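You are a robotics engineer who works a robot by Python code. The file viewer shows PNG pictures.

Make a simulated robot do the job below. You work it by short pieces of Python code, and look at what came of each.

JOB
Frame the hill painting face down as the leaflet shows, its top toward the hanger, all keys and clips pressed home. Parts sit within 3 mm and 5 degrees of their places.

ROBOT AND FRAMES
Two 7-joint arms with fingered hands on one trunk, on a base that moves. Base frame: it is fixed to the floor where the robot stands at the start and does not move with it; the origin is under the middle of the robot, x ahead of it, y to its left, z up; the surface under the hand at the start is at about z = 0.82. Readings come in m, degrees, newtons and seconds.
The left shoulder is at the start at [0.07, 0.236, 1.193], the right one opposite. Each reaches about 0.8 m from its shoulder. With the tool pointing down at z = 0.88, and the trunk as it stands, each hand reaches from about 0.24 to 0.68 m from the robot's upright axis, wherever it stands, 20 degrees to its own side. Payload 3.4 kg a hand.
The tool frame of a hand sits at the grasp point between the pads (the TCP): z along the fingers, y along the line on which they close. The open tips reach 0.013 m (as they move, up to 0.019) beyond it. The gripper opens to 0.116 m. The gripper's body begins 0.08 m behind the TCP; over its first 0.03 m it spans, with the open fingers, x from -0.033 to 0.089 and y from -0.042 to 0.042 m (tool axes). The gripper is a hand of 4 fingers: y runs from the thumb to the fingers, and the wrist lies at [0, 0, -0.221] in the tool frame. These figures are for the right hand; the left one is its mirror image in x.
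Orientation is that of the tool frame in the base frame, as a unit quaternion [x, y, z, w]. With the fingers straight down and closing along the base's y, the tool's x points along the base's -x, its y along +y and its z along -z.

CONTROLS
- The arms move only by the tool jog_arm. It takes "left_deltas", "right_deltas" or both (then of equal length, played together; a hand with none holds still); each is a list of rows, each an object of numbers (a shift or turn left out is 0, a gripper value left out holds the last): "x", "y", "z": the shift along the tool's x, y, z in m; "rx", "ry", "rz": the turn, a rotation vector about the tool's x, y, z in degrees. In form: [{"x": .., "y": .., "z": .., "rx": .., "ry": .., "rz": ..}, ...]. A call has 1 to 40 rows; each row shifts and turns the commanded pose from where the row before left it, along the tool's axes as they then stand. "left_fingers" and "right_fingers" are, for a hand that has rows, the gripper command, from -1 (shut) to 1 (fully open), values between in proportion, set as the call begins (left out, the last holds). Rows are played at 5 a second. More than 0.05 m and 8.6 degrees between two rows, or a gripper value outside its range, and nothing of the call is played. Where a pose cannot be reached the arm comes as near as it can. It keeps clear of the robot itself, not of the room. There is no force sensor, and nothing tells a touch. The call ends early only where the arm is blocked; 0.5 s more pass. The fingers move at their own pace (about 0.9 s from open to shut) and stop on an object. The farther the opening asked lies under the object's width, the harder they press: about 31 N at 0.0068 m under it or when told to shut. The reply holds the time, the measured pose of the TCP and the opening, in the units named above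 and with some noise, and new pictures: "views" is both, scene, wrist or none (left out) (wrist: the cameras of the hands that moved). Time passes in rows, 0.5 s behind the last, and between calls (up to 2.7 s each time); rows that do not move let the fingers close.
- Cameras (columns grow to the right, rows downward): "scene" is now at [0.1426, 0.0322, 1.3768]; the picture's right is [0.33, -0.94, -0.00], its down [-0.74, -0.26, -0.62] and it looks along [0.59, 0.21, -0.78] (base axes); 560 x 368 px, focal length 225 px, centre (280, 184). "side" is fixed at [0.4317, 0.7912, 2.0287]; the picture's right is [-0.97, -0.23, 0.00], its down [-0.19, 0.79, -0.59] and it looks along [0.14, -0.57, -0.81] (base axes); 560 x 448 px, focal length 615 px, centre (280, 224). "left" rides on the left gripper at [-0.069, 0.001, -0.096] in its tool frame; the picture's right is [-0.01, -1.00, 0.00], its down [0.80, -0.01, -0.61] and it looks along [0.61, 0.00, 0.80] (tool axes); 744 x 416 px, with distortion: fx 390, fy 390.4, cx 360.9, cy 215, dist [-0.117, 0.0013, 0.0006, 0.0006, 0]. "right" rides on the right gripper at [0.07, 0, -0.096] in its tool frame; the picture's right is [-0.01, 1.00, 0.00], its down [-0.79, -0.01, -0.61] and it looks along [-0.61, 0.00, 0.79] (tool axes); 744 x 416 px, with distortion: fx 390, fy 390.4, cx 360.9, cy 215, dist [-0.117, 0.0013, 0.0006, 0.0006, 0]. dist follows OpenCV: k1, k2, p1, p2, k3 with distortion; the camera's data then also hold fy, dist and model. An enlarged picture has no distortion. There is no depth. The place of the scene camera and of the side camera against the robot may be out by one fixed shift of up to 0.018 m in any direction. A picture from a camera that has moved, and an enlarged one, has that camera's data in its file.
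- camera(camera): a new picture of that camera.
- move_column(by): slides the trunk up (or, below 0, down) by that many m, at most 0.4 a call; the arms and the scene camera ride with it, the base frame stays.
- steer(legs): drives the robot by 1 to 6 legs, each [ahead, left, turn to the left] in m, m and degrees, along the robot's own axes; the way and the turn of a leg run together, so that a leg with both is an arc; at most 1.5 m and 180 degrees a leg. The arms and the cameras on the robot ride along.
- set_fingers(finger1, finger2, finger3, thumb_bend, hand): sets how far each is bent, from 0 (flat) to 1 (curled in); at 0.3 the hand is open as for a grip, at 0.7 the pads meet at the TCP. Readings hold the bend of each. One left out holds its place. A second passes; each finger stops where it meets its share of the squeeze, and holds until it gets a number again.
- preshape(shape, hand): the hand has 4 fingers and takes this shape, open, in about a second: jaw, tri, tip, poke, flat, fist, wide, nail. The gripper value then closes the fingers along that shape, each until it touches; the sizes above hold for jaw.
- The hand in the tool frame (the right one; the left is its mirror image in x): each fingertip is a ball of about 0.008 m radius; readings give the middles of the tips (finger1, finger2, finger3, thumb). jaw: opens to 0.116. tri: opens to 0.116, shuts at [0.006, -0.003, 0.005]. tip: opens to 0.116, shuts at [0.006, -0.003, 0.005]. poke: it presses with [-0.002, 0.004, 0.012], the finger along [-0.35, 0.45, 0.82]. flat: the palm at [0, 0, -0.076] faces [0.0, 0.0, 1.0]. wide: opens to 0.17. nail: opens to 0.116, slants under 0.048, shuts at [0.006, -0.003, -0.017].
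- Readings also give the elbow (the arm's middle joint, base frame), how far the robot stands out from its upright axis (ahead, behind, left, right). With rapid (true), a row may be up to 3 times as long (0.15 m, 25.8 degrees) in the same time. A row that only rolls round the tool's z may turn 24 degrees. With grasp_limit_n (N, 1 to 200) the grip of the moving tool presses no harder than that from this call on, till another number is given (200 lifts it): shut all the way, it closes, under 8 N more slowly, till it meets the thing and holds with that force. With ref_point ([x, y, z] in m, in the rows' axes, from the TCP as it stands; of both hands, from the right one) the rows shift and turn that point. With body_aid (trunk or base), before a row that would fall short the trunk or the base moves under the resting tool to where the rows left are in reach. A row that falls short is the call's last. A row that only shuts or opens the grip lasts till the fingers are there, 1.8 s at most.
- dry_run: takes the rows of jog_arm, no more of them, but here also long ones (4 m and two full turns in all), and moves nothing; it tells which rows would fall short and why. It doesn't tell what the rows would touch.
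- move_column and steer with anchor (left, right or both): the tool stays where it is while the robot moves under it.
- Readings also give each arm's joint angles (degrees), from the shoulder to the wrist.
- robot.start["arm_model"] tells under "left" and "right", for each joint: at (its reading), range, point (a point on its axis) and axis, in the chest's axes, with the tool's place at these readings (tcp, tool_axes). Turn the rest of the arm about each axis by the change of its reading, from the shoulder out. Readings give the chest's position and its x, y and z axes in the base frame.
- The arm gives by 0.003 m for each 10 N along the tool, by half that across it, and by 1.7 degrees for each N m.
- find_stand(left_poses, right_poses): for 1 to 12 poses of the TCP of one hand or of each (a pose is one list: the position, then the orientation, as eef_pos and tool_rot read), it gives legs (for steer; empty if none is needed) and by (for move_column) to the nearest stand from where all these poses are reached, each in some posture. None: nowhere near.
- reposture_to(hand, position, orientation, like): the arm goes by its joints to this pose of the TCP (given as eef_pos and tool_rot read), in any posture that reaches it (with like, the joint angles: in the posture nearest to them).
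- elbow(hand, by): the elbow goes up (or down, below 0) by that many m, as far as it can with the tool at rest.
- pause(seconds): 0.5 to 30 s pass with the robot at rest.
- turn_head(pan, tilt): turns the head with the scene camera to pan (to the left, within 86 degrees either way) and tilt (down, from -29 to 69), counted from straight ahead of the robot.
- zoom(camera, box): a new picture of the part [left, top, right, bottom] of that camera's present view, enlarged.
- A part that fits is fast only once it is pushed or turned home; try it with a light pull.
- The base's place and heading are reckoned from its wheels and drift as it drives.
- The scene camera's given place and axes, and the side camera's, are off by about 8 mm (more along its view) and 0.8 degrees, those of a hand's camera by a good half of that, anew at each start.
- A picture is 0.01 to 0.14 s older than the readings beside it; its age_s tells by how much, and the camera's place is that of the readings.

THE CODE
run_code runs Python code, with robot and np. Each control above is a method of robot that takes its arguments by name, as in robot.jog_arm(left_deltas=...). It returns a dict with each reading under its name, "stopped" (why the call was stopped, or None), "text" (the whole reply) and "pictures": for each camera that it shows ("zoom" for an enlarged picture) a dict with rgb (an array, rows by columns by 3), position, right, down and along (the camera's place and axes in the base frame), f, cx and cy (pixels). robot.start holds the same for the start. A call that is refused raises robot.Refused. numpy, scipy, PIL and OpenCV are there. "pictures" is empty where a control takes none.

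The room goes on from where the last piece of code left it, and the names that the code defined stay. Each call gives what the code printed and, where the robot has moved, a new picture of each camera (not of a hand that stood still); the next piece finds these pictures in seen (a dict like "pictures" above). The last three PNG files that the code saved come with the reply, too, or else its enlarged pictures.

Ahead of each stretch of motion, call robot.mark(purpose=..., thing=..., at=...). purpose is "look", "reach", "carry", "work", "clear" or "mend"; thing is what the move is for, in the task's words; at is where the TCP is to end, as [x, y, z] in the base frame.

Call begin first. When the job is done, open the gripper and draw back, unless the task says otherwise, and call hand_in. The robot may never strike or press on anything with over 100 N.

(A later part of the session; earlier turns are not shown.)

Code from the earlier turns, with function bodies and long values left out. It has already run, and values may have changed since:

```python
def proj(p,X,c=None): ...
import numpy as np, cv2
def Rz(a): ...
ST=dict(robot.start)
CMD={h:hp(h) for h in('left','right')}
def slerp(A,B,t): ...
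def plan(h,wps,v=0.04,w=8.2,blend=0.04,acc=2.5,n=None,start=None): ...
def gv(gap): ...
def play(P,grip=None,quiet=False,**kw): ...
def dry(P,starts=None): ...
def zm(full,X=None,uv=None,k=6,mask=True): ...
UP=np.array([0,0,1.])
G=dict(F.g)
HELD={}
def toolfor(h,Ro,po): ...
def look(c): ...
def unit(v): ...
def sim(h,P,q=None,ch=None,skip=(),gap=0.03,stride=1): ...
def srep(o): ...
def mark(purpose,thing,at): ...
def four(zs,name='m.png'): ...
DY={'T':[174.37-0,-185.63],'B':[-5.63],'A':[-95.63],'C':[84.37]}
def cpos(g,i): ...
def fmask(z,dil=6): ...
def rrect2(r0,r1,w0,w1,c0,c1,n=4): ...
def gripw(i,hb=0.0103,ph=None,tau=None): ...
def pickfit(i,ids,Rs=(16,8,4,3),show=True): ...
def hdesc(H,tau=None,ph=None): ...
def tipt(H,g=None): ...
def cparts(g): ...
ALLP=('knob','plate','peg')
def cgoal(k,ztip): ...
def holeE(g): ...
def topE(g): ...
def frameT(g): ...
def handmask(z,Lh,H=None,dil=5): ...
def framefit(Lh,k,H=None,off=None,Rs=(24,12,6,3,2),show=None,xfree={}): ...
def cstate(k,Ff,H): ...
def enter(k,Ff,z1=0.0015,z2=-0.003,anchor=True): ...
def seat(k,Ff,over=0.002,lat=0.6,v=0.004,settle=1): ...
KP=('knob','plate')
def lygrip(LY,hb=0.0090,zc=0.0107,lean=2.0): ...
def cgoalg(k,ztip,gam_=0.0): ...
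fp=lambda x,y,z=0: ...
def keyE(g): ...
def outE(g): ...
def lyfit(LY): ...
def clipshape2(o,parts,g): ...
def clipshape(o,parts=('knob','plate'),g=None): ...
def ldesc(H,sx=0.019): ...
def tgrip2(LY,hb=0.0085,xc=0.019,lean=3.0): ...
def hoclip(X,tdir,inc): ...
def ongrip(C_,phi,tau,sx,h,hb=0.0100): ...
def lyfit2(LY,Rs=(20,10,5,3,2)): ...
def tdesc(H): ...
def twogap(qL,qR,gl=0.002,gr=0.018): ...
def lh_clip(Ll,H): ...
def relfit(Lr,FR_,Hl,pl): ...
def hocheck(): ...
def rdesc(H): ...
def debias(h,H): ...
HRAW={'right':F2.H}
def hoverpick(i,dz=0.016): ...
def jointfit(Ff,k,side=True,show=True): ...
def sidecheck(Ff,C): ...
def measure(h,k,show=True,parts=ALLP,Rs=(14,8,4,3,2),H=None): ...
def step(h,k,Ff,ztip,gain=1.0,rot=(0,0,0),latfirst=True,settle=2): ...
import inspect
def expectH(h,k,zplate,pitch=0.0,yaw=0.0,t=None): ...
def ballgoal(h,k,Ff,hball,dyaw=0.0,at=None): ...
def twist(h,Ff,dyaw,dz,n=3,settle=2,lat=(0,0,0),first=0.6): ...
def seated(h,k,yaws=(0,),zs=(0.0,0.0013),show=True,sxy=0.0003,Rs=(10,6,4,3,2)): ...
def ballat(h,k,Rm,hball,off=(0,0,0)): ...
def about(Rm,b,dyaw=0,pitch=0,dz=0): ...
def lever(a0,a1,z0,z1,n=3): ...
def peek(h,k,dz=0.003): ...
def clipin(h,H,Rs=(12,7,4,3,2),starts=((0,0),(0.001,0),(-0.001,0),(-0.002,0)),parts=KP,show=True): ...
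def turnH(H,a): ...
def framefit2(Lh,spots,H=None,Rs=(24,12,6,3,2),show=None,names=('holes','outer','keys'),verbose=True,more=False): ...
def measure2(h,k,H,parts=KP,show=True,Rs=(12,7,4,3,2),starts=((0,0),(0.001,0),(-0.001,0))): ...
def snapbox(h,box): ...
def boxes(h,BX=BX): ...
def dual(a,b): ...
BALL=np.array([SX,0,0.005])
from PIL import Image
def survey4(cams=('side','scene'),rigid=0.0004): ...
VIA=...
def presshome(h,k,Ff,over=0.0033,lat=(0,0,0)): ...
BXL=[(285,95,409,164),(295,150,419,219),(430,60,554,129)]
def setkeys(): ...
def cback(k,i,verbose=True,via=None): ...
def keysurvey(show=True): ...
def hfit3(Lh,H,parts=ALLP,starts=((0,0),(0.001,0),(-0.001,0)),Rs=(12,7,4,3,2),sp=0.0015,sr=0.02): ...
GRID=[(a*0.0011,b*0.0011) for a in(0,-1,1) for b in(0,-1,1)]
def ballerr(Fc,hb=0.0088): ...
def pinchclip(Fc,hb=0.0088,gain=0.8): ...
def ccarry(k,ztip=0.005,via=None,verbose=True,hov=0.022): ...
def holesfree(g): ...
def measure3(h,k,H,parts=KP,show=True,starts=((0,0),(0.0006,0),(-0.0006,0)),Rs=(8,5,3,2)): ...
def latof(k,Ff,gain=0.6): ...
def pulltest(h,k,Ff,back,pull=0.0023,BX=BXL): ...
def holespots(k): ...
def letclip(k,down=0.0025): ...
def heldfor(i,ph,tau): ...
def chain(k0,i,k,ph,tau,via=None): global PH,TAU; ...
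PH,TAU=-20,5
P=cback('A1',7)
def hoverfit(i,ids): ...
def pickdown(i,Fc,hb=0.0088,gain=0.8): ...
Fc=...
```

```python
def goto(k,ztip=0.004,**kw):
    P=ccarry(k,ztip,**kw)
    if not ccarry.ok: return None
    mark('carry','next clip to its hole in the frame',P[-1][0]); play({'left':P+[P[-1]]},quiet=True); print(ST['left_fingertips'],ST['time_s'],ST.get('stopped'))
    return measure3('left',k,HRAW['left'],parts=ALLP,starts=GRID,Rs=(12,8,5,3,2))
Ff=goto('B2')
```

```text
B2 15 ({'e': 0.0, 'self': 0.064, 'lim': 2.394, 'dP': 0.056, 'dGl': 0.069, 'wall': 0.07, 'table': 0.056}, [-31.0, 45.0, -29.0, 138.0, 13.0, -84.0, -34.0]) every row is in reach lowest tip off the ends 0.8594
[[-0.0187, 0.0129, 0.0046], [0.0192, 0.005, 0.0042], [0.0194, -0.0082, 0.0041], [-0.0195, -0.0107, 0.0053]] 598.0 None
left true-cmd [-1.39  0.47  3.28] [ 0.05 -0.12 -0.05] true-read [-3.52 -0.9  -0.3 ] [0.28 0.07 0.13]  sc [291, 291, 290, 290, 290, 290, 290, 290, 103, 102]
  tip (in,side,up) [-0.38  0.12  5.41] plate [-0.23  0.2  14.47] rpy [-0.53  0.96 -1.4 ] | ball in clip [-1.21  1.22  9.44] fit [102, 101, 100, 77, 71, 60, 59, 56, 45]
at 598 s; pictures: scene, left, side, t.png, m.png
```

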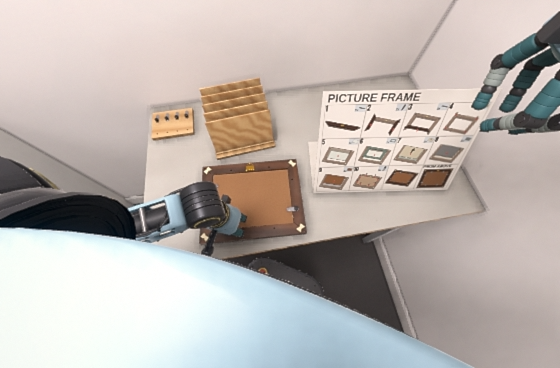

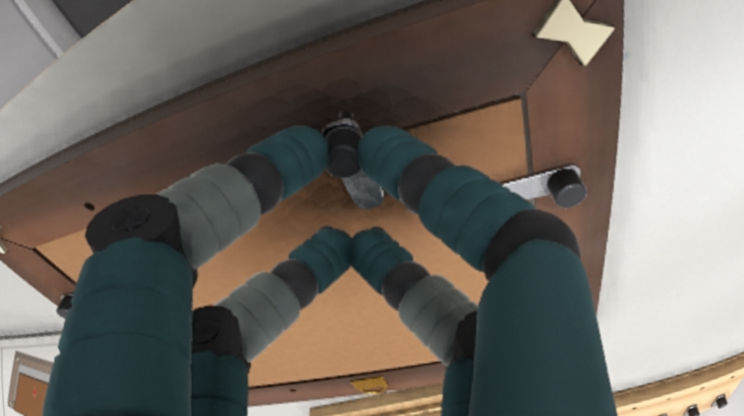

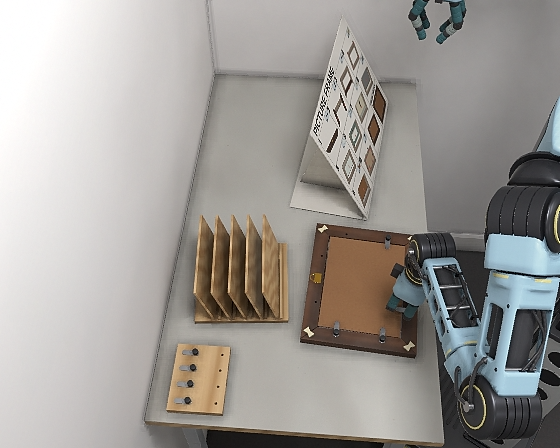

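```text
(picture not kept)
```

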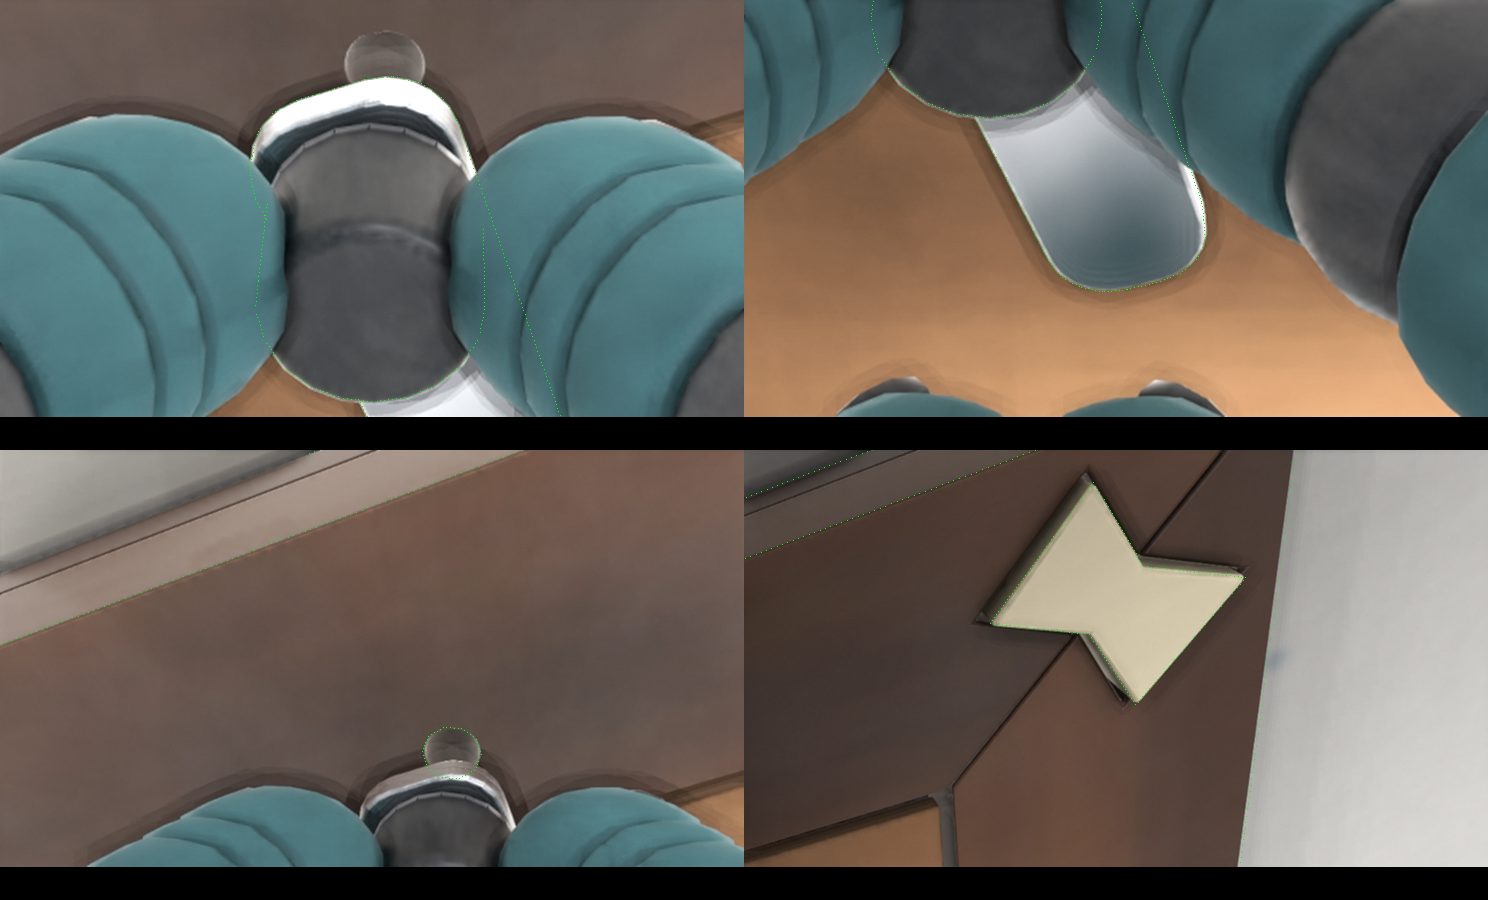

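```python
step('left','B2',Ff,0.0016,gain=0.8,rot=(0,0,1),settle=0)
Ff=measure3('left','B2',HRAW['left'],parts=KP)
```

```text
step [ 0.31 -0.07  0.  ] -3.81 [[-0.0187, 0.0129, 0.0046], [0.0192, 0.005, 0.0042], [0.0194, -0.0082, 0.0041], [-0.0195, -0.0107, 0.0053]] 599.0
left true-cmd [-0.71  0.3   1.21] [ 0.06 -0.04 -0.28] true-read [-3.24 -0.61  0.62] [0.21 0.04 0.04]  sc [242, 242, 242, 242, 242, 242, 242, 242, 242, 242]
  tip (in,side,up) [ 0.58 -0.19 -0.49] plate [ 0.75 -0.07  8.58] rpy [-0.72  1.08 -0.3 ] | ball in clip [-1.24  1.2   9.48] fit [115, 102, 102]
at 599 s; pictures: scene, left, side, t.png, m.png
```

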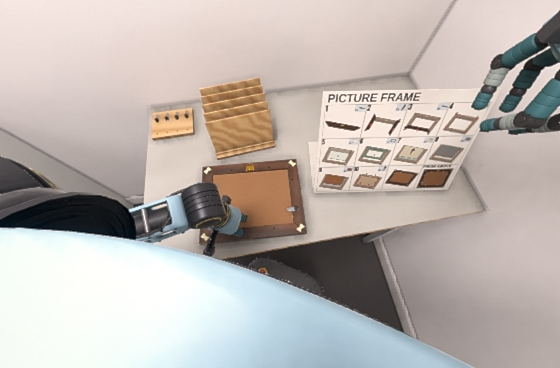

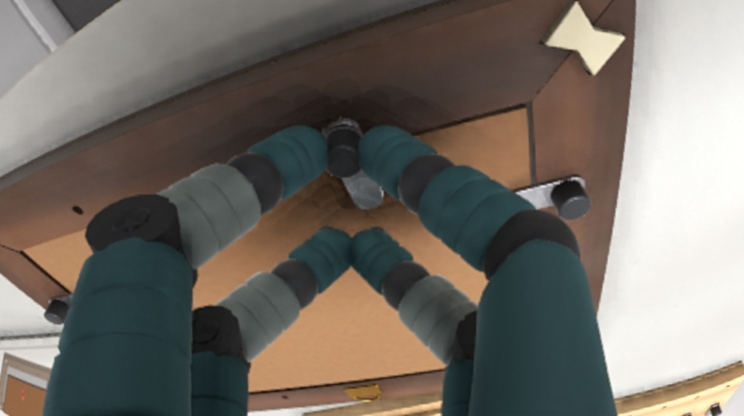

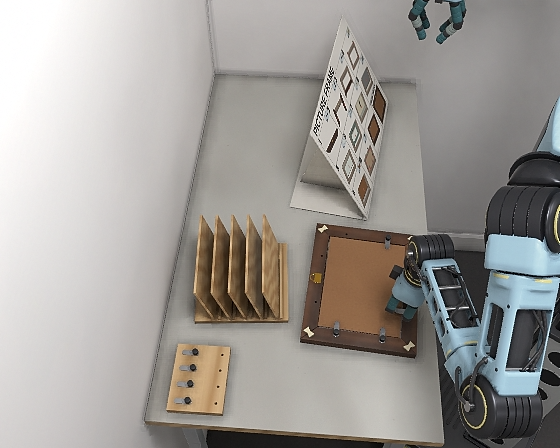

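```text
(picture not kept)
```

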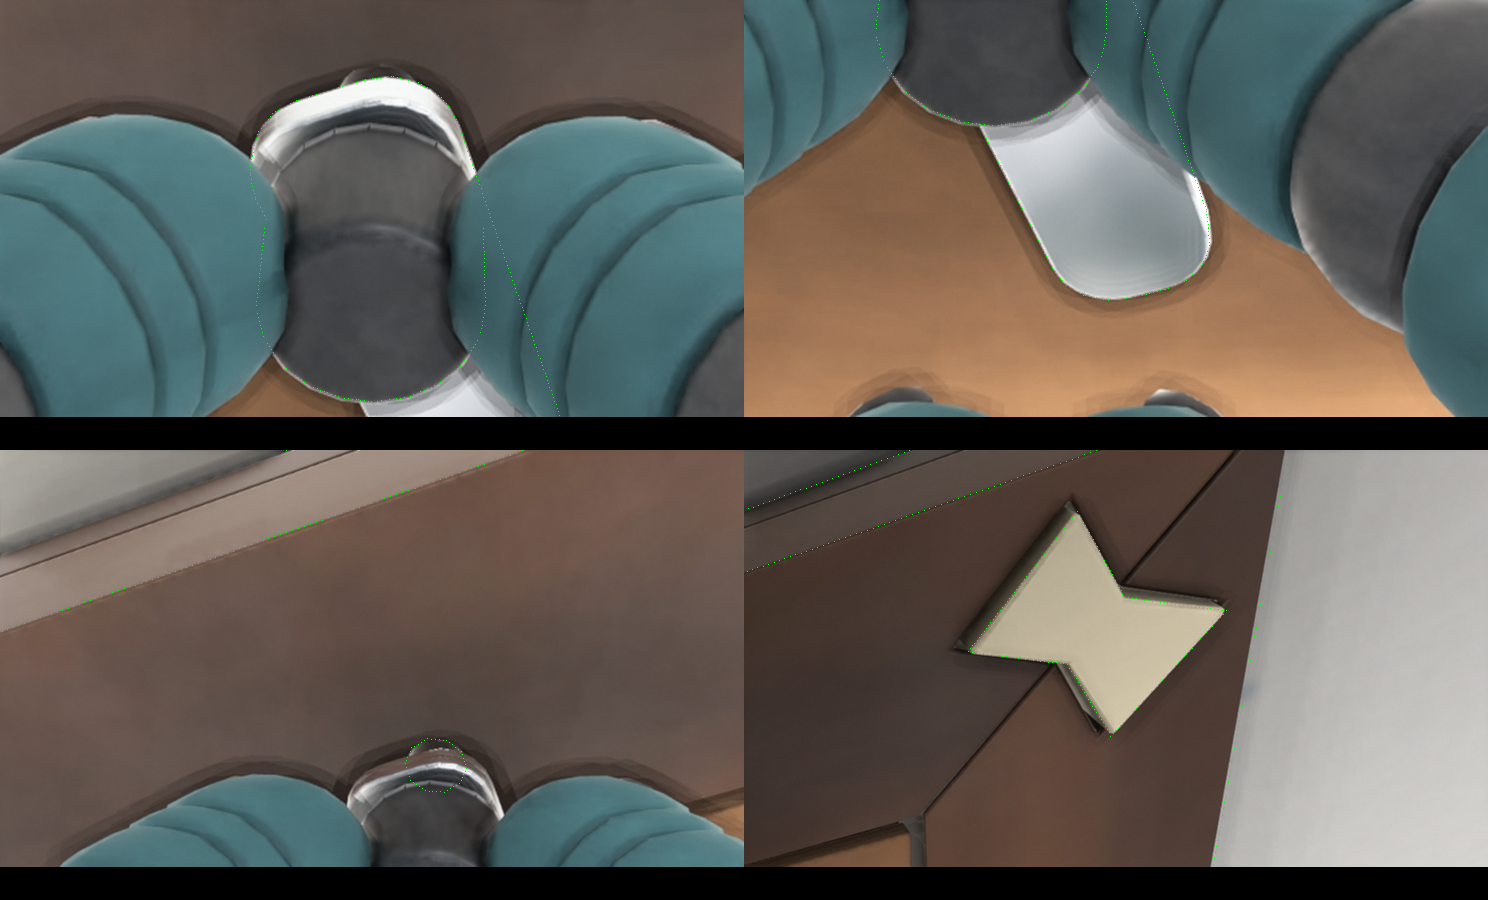

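```python
def enterpress(k,Ff,z=-0.003):
    b0=Ff.H[0].T@(BALL-Ff.H[1]); step('left',k,Ff,z,gain=0.8,latfirst=Ff.tip[2]>0,settle=0); F2=measure3('left',k,HRAW['left'],parts=KP,show=False); b1=F2.H[0].T@(BALL-F2.H[1])
    ok=F2.tip[2]<-1.6 and np.abs(F2.rpy[:2]).max()<3.5 and abs(F2.rpy[2])<2 and np.linalg.norm(b1-b0)<0.0009 and F2.Fh.sc>80
    if not ok: print('not pressed'); four([np.array(F2.Fh.draw(z_,['H'],scale=1)) for z_ in(F2.Fh.z,F2.Fh.z2)]); return F2
    presshome('left',k,F2,over=0.0033,lat=latof(k,F2)); return measure3('left',k,HRAW['left'],starts=GRID)
Ff=enterpress('B2',Ff)
```

```text
step [-0.48  0.11  0.  ] -2.51 [[-0.0187, 0.0129, 0.0046], [0.0192, 0.005, 0.0042], [0.0194, -0.0082, 0.0041], [-0.0195, -0.0107, 0.0053]] 599.8
left true-cmd [-0.84 -0.52  0.51] [ 0.11 -0.07 -0.29] true-read [-0.54 -0.88 -0.3 ] [0.26 0.01 0.03]  sc [242, 242, 242, 242, 242, 242, 242, 242, 240, 108]
  tip (in,side,up) [-0.09 -0.53 -3.68] plate [ 0.09 -0.51  5.39] rpy [-0.1   1.13 -0.1 ] | ball in clip [-1.24  1.11  9.43] fit [116, 101, 100]
pressed [[-0.0189, 0.0118, 0.0037], [0.0185, 0.0039, 0.0044], [0.019, -0.0078, 0.0038], [-0.0191, -0.0104, 0.0032]] 601.1 give [ 2.7 -0.4  1.8]
left true-cmd [-0.38 -0.35  3.04] [ 0.14  0.1  -0.42] true-read [-2.81 -0.35  0.45] [ 0.27  0.06 -0.09]  sc [220, 220, 220, 220, 219, 219, 219, 219, 202, 196]
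  tip (in,side,up) [ 0.26 -0.17 -9.13] plate [ 0.27 -0.14 -0.06] rpy [-0.19  0.04 -0.51] | ball in clip [-0.78  1.2   8.81] fit [112, 101, 68, 63, 45, 43, 40, 29, 22]
at 601 s; pictures: scene, left, side, t.png, m.png
```

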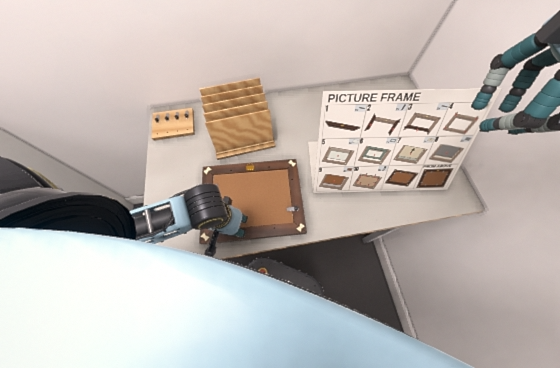

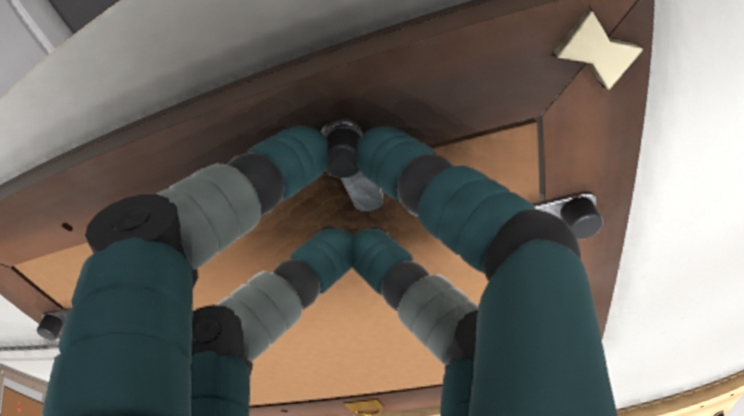

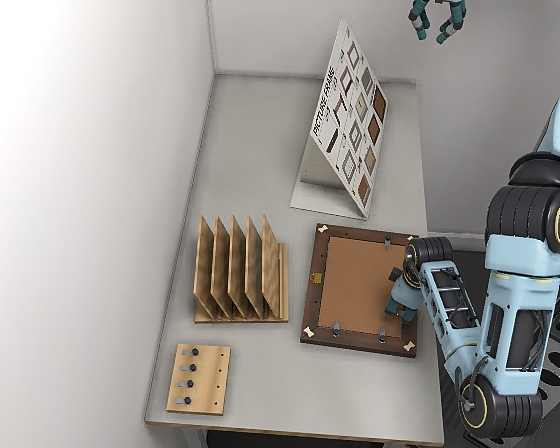

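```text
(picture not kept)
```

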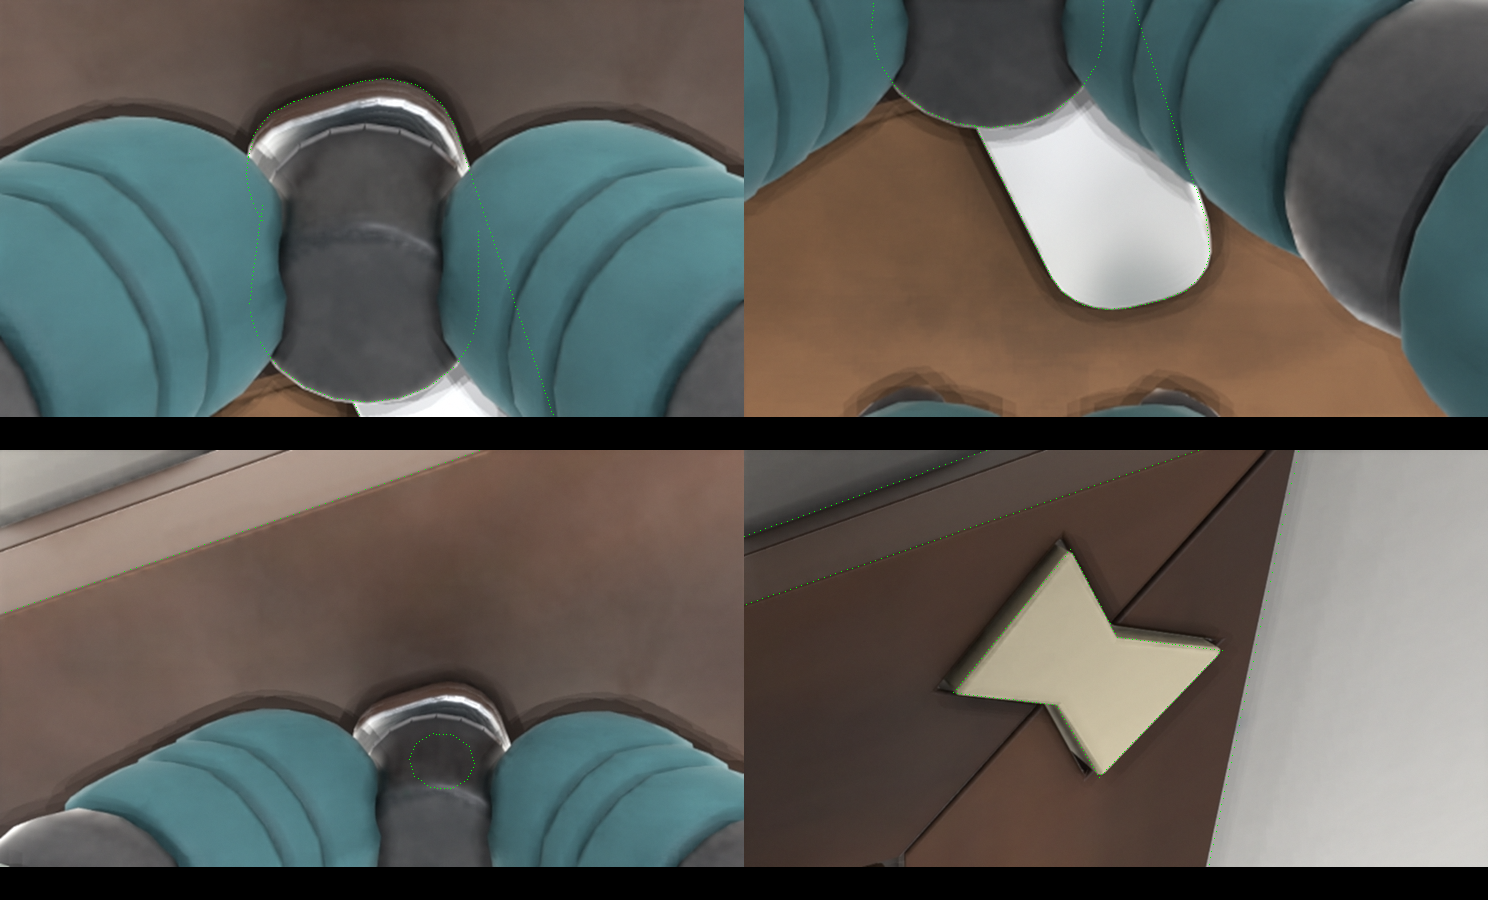

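```python
Ff=pulltest('left','B2',Ff,0.0026,pull=0.003,BX=BXL[:2]+[(400,100,524,169)])
```

```text
pulled [[-0.0191, 0.0119, 0.0052], [0.0185, 0.0039, 0.0044], [0.019, -0.0078, 0.0038], [-0.0185, -0.0096, 0.0055]] 602.1
left true-cmd [-0.93 -0.18 -1.15] [ 0.07 -0.4  -0.17] true-read [-3.77 -0.78 -0.24] [ 0.24 -0.21  0.15]  sc [251, 251, 251, 251, 251, 251, 251, 98, 81, 80]
  tip (in,side,up) [ 0.17 -0.04 -9.08] plate [ 0.23 -0.02 -0.01] rpy [-0.08  0.34 -0.56] | ball in clip [-1.3   1.22  9.99] fit [108, 100, 90, 83, 76, 73, 71, 54, 45]
plate rose by 0.05 hand rose by 1.4 of 5.6
at 602 s; pictures: scene, side, t.png, m.png
```

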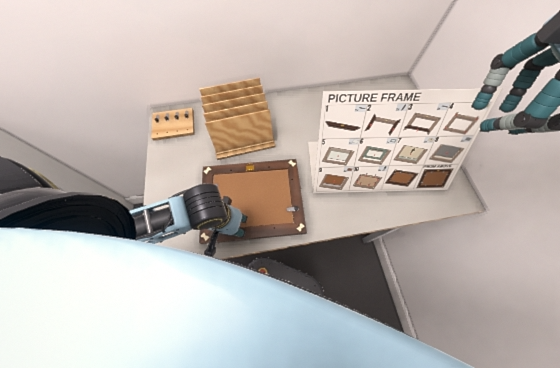

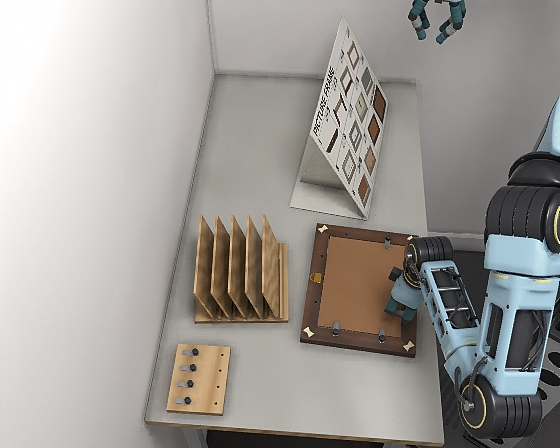

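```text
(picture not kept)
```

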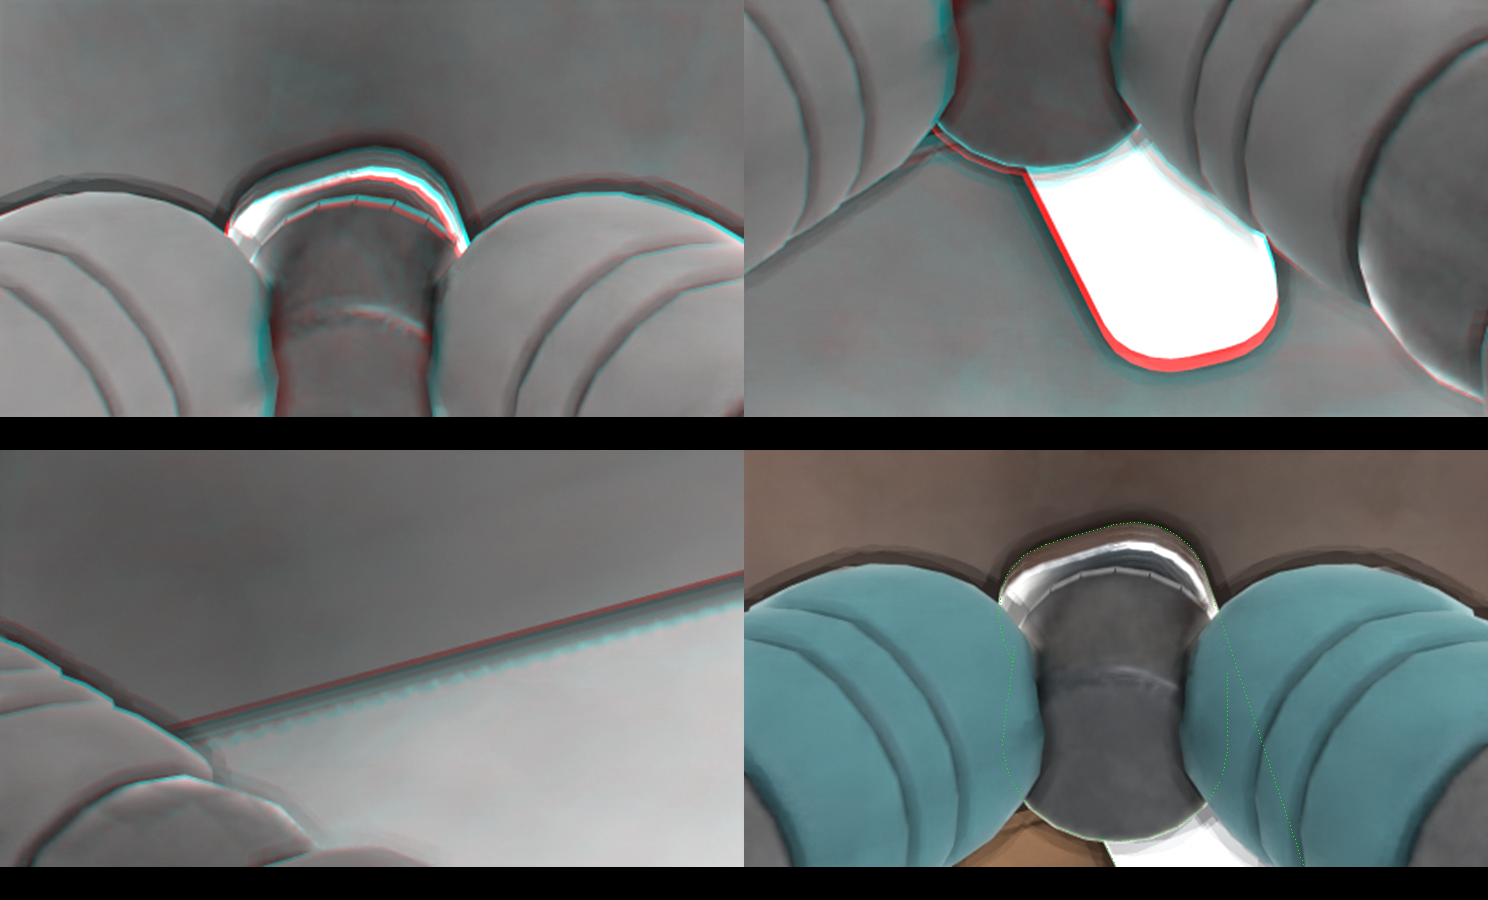

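```python
Fs=letclip('B2'); LEFT=[0,1,2,3]
for ph,tau in ((-20,12),(0,10),(15,10),(25,10)): chain('B2',0,'B1',ph,tau)
for ph,tau in ((-20,12),(-25,12),(-28,10)): chain('B2',1,'C1',ph,tau)
for ph,tau in ((-20,12),(-20,9),(-28,10)): chain('B2',2,'T1',ph,tau)
for ph,tau in ((-20,12),(-20,9)): chain('B2',3,'T2',ph,tau)
```

```text
[[-0.0188, 0.017, 0.0054], [0.019, 0.0161, 0.0037], [0.0192, -0.0171, 0.0049], [-0.0183, -0.017, 0.0046]] 604.3
left true-cmd [-0.4   0.85  0.72] [-0.02 -0.1  -0.22] true-read [-2.44 -0.06 -0.17] [ 0.13 -0.02  0.1 ]  sc [240, 239, 239, 239]
   plate [0.13 0.01 0.04] rpy [ 0.71  0.01 -0.34] 156
   plate [0.1  0.02 0.08] rpy [ 0.69  0.02 -0.34] 156
   plate [ 0.12 -0.01  0.96] rpy [ 0.2  -0.17  0.37] 93
   ball over hole [-0.41  2.21 23.44]
0 B1 -20 12 13 17 ({'e': 0.0, 'self': 0.039, 'lim': 2.851, 'dP': 0.036, 'dGl': 0.028, 'dBk': 0.024, 'dM': 0.022, 'dFi': 0.014, 'wall': 0.023, 'table': 0.052}, [-6.0, 29.0, -54.0, 123.0, 0.0, -91.0, -24.0]) every row is in reach
0 B1 0 10 13 17 ({'e': 0.0, 'self': 0.046, 'lim': 2.916, 'dP': 0.038, 'dGl': 0.033, 'dBk': 0.027, 'dM': 0.023, 'dFi': 0.018, 'wall': 0.022, 'table': 0.052}, [-6.0, 26.0, -53.0, 122.0, 1.0, -96.0, -6.0]) every row is in reach
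0 B1 15 10 13 17 ({'e': 0.0, 'self': 0.045, 'lim': 2.932, 'dP': 0.035, 'dGl': 0.029, 'dBk': 0.027, 'dM': 0.025, 'dFi': 0.02, 'wall': 0.024, 'table': 0.052}, [-7.0, 24.0, -51.0, 121.0, -1.0, -99.0, 6.0]) every row is in reach
0 B1 25 10 13 17 ({'e': 0.0, 'self': 0.045, 'lim': 2.942, 'dP': 0.034, 'dGl': 0.031, 'dBk': 0.028, 'dM': 0.025, 'dFi': 0.02, 'wall': 0.018, 'table': 0.052}, [-8.0, 22.0, -50.0, 120.0, -2.0, -101.0, 15.0]) every row is in reach
1 C1 -20 12 13 17 ({'e': 0.0, 'self': 0.064, 'lim': 2.853, 'leaf': 0.022, 'dP': 0.045, 'dGl': 0.043, 'dBk': 0.045, 'dM': 0.045, 'dFi': 0.044, 'wall': 0.023, 'table': 0.052}, [19.0, 10.0, -43.0, 88.0, 12.0, -105.0, 47.0]) every row is in reach
1 C1 -25 12 13 17 ({'e': 0.0, 'self': 0.064, 'lim': 2.846, 'leaf': 0.022, 'dP': 0.046, 'dGl': 0.043, 'dBk': 0.044, 'dM': 0.045, 'dFi': 0.043, 'wall': 0.02, 'table': 0.052}, [19.0, 10.0, -43.0, 89.0, 12.0, -104.0, 43.0]) every row is in reach
1 C1 -28 10 13 17 ({'e': 0.0, 'self': 0.064, 'lim': 2.888, 'leaf': 0.025, 'dP': 0.046, 'dGl': 0.043, 'dBk': 0.044, 'dM': 0.044, 'dFi': 0.043, 'wall': 0.017, 'table': 0.052}, [19.0, 12.0, -43.0, 90.0, 14.0, -102.0, 41.0]) every row is in reach
2 T1 -20 12 14 25 ({'e': 0.0, 'self': 0.064, 'lim': 1.297, 'dP': 0.014, 'dGl': 0.047, 'dBk': 0.061, 'dM': 0.067, 'dFi': 0.073, 'wall': 0.023, 'table': 0.052}, [-0.0, 24.0, -9.0, 101.0, 28.0, -107.0, 110.0]) every row is in reach
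2 T1 -20 9 14 25 ({'e': 0.0, 'self': 0.064, 'lim': 2.847, 'dP': 0.02, 'dGl': 0.053, 'dBk': 0.06, 'dM': 0.066, 'dFi': 0.072, 'wall': 0.02, 'table': 0.052}, [-3.0, 24.0, -8.0, 103.0, 27.0, -105.0, 110.0]) every row is in reach
2 T1 -28 10 14 25 ({'e': 0.0, 'self': 0.064, 'lim': 2.818, 'dP': 0.024, 'dGl': 0.057, 'dBk': 0.062, 'dM': 0.067, 'dFi': 0.072, 'wall': 0.017, 'table': 0.052}, [-1.0, 29.0, -13.0, 103.0, 31.0, -104.0, 107.0]) every row is in reach
3 T2 -20 12 14 25 ({'e': 0.0, 'self': 0.064, 'lim': 0.0, 'leaf': 0.075, 'dP': 0.033, 'dGl': 0.065, 'dBk': 0.077, 'wall': 0.023, 'table': 0.052}, [16.0, 15.0, -25.0, 87.0, 26.0, -106.0, 122.0]) every row is in reach
3 T2 -20 9 14 25 ({'e': 0.0, 'self': 0.064, 'lim': 1.227, 'leaf': 0.077, 'dP': 0.039, 'dGl': 0.064, 'dBk': 0.076, 'wall': 0.02, 'table': 0.052}, [12.0, 13.0, -22.0, 90.0, 21.0, -105.0, 119.0]) every row is in reach
at 604 s; pictures: scene, left, side, t.png, m.png
```

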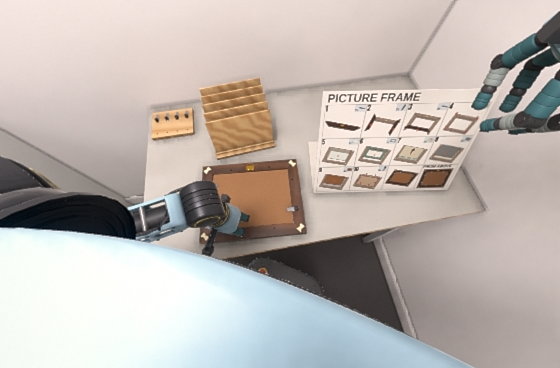

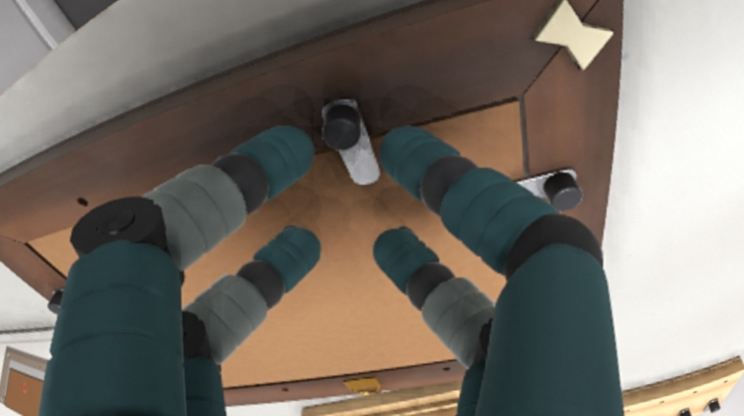

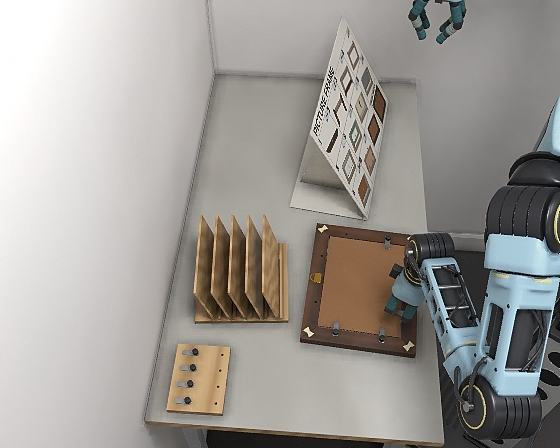

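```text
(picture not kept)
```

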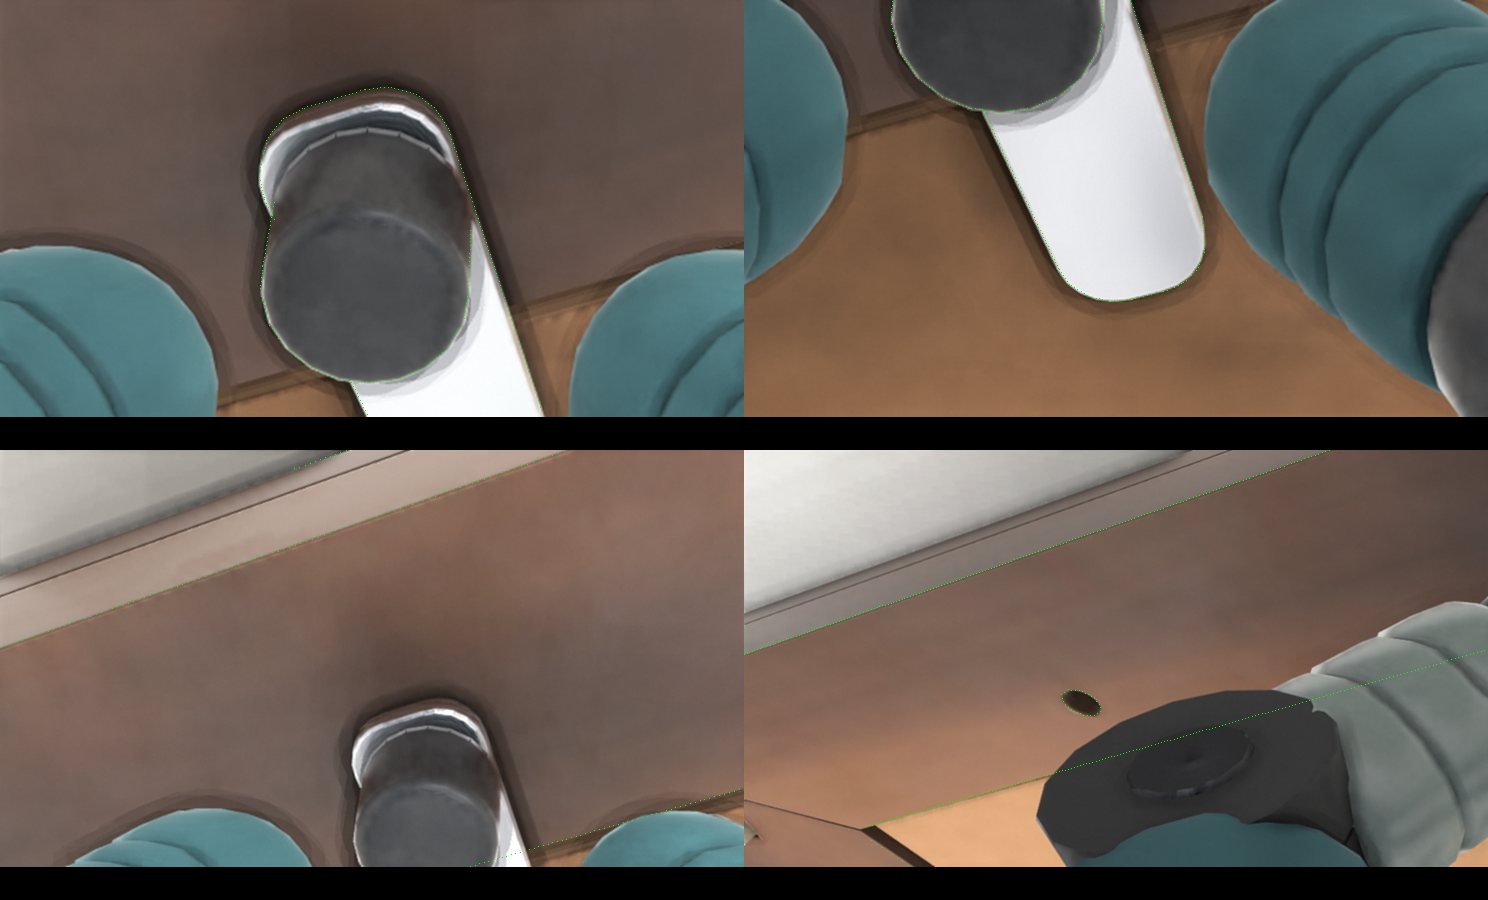

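```python
z=zm(look('side'),np.array([0.76,0.34,0.83]),k=4,mask=False); import PIL.ImageDraw as D_
im=Image.fromarray(z['rgb']); d=D_.Draw(im)
for x in (0.78,0.80,0.82):
    a,b=proj(z,np.array([[x,0.2,0.8207],[x,0.5,0.8207]])); d.line([tuple(a),tuple(b)],fill=(0,255,0))
im.save('v.png')
```

```text
at 604 s; pictures: t.png, v.png
```

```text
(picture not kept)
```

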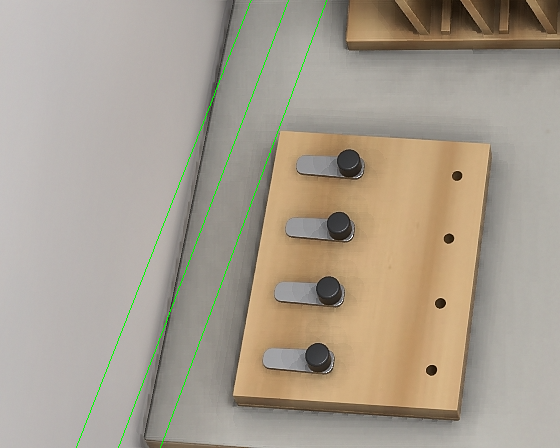

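```python
PH,TAU=-20,9.5
P=cback('B2',3); mark('reach','fifth clip',gripw(3,hb=0.0088)[0])
play({'left':P+[P[-1]]},{'left':gv(0.018)},quiet=True); print(ST['left_fingertips'],ST['time_s'])
F,Fc=hoverfit(3,[3,2,1])
```

```text
B2 3 14 ({'e': 0.0, 'self': 0.064, 'lim': 2.855, 'dP': 0.054, 'dGl': 0.063, 'dBk': 0.075, 'wall': 0.02, 'table': 0.068}, [35.0, 50.0, -20.0, 33.0, 58.0, -66.0, -112.0]) every row is in reach
[[-0.0188, 0.017, 0.0054], [0.019, 0.0161, 0.0037], [0.0192, -0.0171, 0.0049], [-0.0183, -0.017, 0.0046]] 608.7
true-cmd [-0.09 -0.43  0.29] [ 0.03  0.28 -0.06] true-read [-2.04  0.79  0.96] ball-knob x,y,h [-0.    0.43 25.18] [(108, 0.28), (36, 0.55), (32, 0.36)]
ball in clip [ 0.51 -1.15 24.  ] raw [ 0.51 -1.15 24.  ] clip rpy in world [-1.2  0.1  9.8] [174, 167, 116, 104, 87, 82, 77, 69, 63]
err from hover place [ 0.7  -1.06 -0.77]
at 609 s; pictures: scene, left, side, t.png, m.png
```

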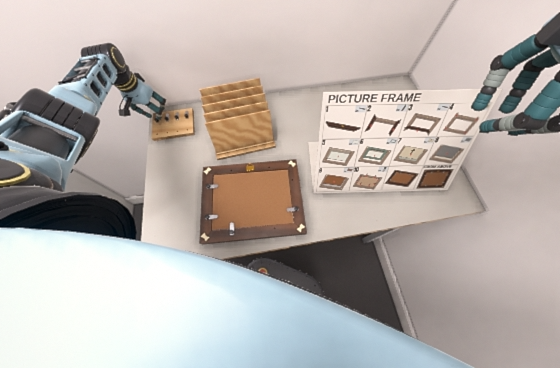

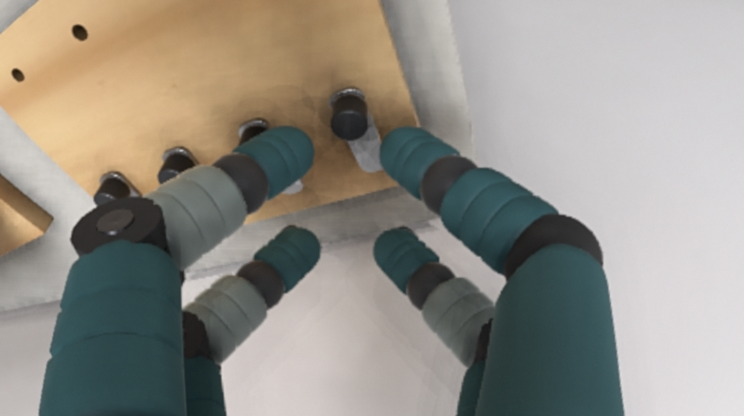

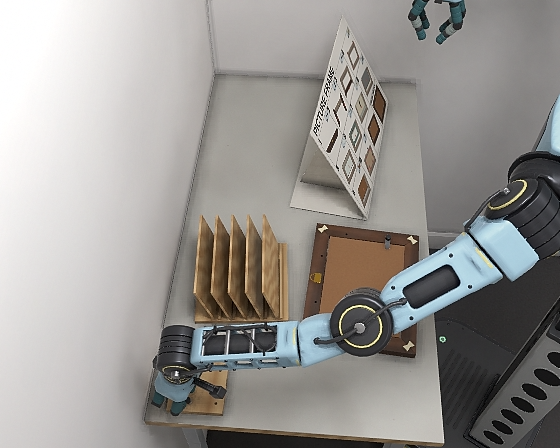

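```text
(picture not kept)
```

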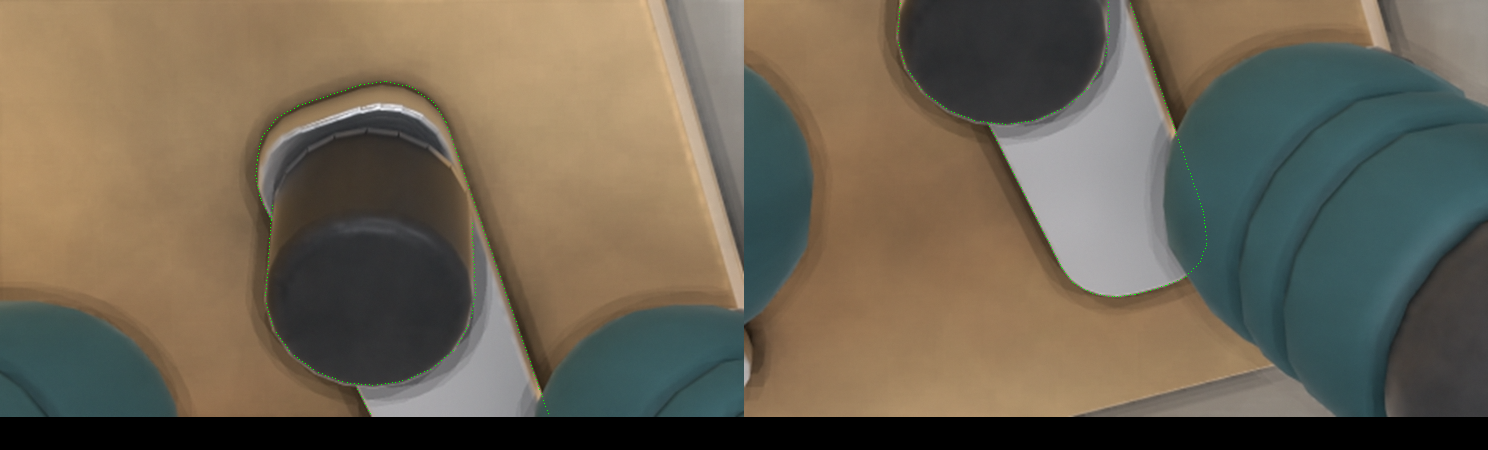

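```python
def ballerr(Fc,hb=0.0088):
    Rm=CMD['left'][1]; return Rm@(BALL-(Fc.Hd[1]+Fc.Hd[0][:,2]*hb))-unit(Rm[:,0]*[1,1,0])*0.0003
Fc=pickdown(3,Fc,gain=0.6)
if Fc.sc>125: Fc=pinchclip(Fc)
else: four([np.array(Fc.draw(z_,['H'],scale=1)) for z_ in(Fc.z,Fc.z2)])
```

```text
ball in clip [-0.14  0.03 10.77] raw [-0.14  0.03 10.77] clip rpy in world [0.3 0.1 9.7] [173, 172, 144, 118, 116, 112, 86, 75, 40]
err [-0.45  0.05  1.97]
corr [ 0.36 -0.04 -1.57]
ball in clip [ 0.63 -0.67  8.49] raw [ 0.63 -0.67  8.49] clip rpy in world [-0.4  0.1 10. ] [193, 190, 189, 181, 127, 99, 87, 82, 58]
[[-0.0189, 0.0121, 0.0052], [0.019, 0.007, 0.0044], [0.0192, -0.0057, 0.0043], [-0.019, -0.0116, 0.0048]] 611.7
ball in clip [-0.01  0.72  9.55] raw [-0.01  0.72  9.55] clip rpy in world [ 0.6  0.2 11.7] [116, 116, 88, 87, 63, 62, 51, 47, 45]
at 612 s; pictures: scene, left, side, t.png, m.png
```

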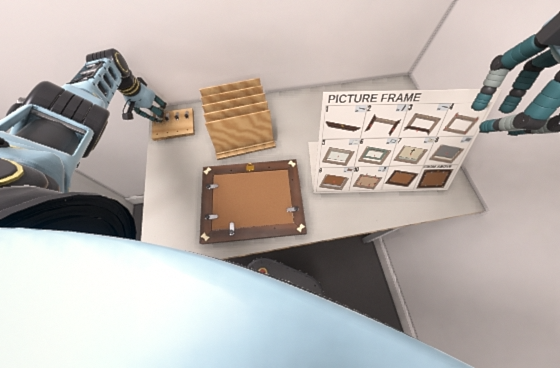

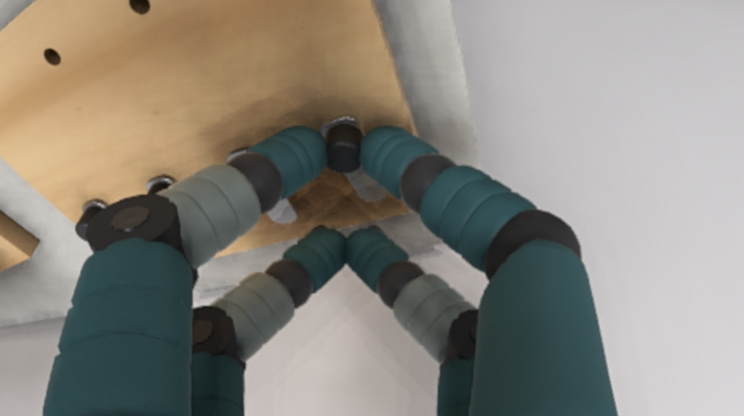

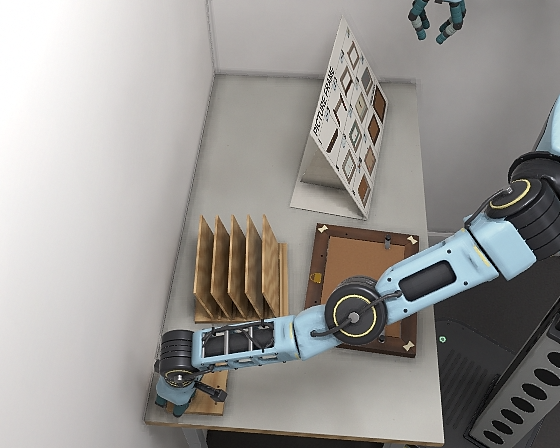

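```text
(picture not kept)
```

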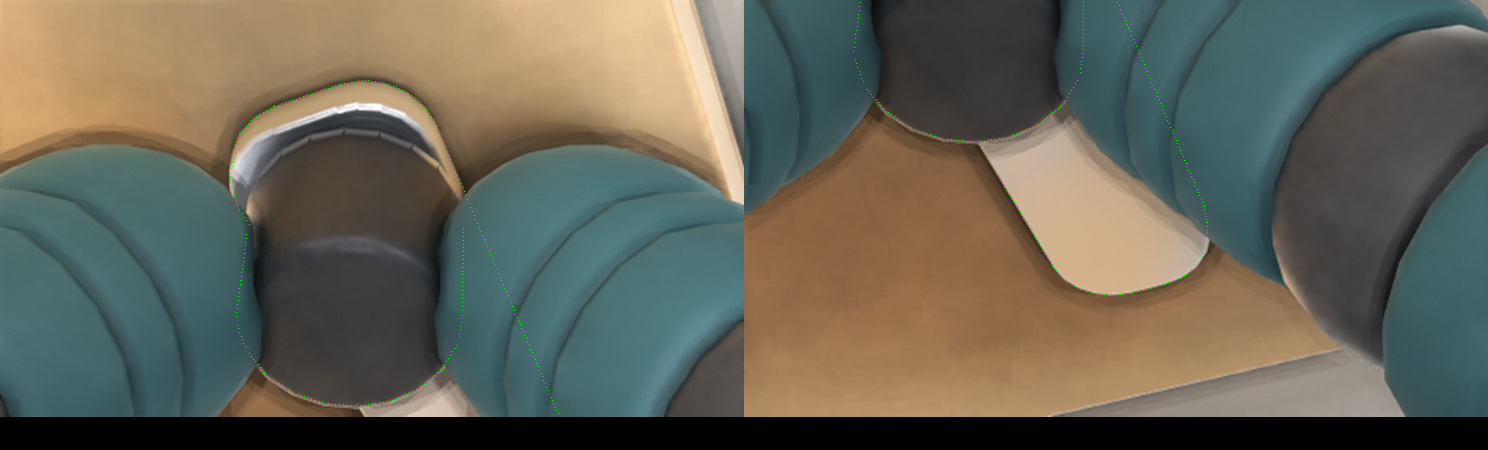

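```python
VIA['T2']=[((0.56,0.32,0.915),0.3),((0.455,0.20,0.915),0.68)]
P=ccarry('T2',0.004); o=sim('left',P,gap=0.008)
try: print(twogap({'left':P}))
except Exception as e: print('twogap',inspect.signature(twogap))
print(np.array([p for p,_ in P]).round(3)[::2])
```

```text
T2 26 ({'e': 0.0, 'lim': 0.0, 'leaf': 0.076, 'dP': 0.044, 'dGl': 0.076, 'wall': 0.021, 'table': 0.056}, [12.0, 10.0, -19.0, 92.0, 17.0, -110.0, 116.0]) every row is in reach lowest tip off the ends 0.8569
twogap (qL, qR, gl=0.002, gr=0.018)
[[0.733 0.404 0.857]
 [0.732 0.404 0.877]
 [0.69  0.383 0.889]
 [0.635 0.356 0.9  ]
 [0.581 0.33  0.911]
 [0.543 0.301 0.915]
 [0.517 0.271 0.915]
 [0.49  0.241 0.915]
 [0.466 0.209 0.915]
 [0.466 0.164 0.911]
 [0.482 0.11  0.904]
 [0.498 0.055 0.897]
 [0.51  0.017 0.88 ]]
at 612 s; pictures: scene, side
```

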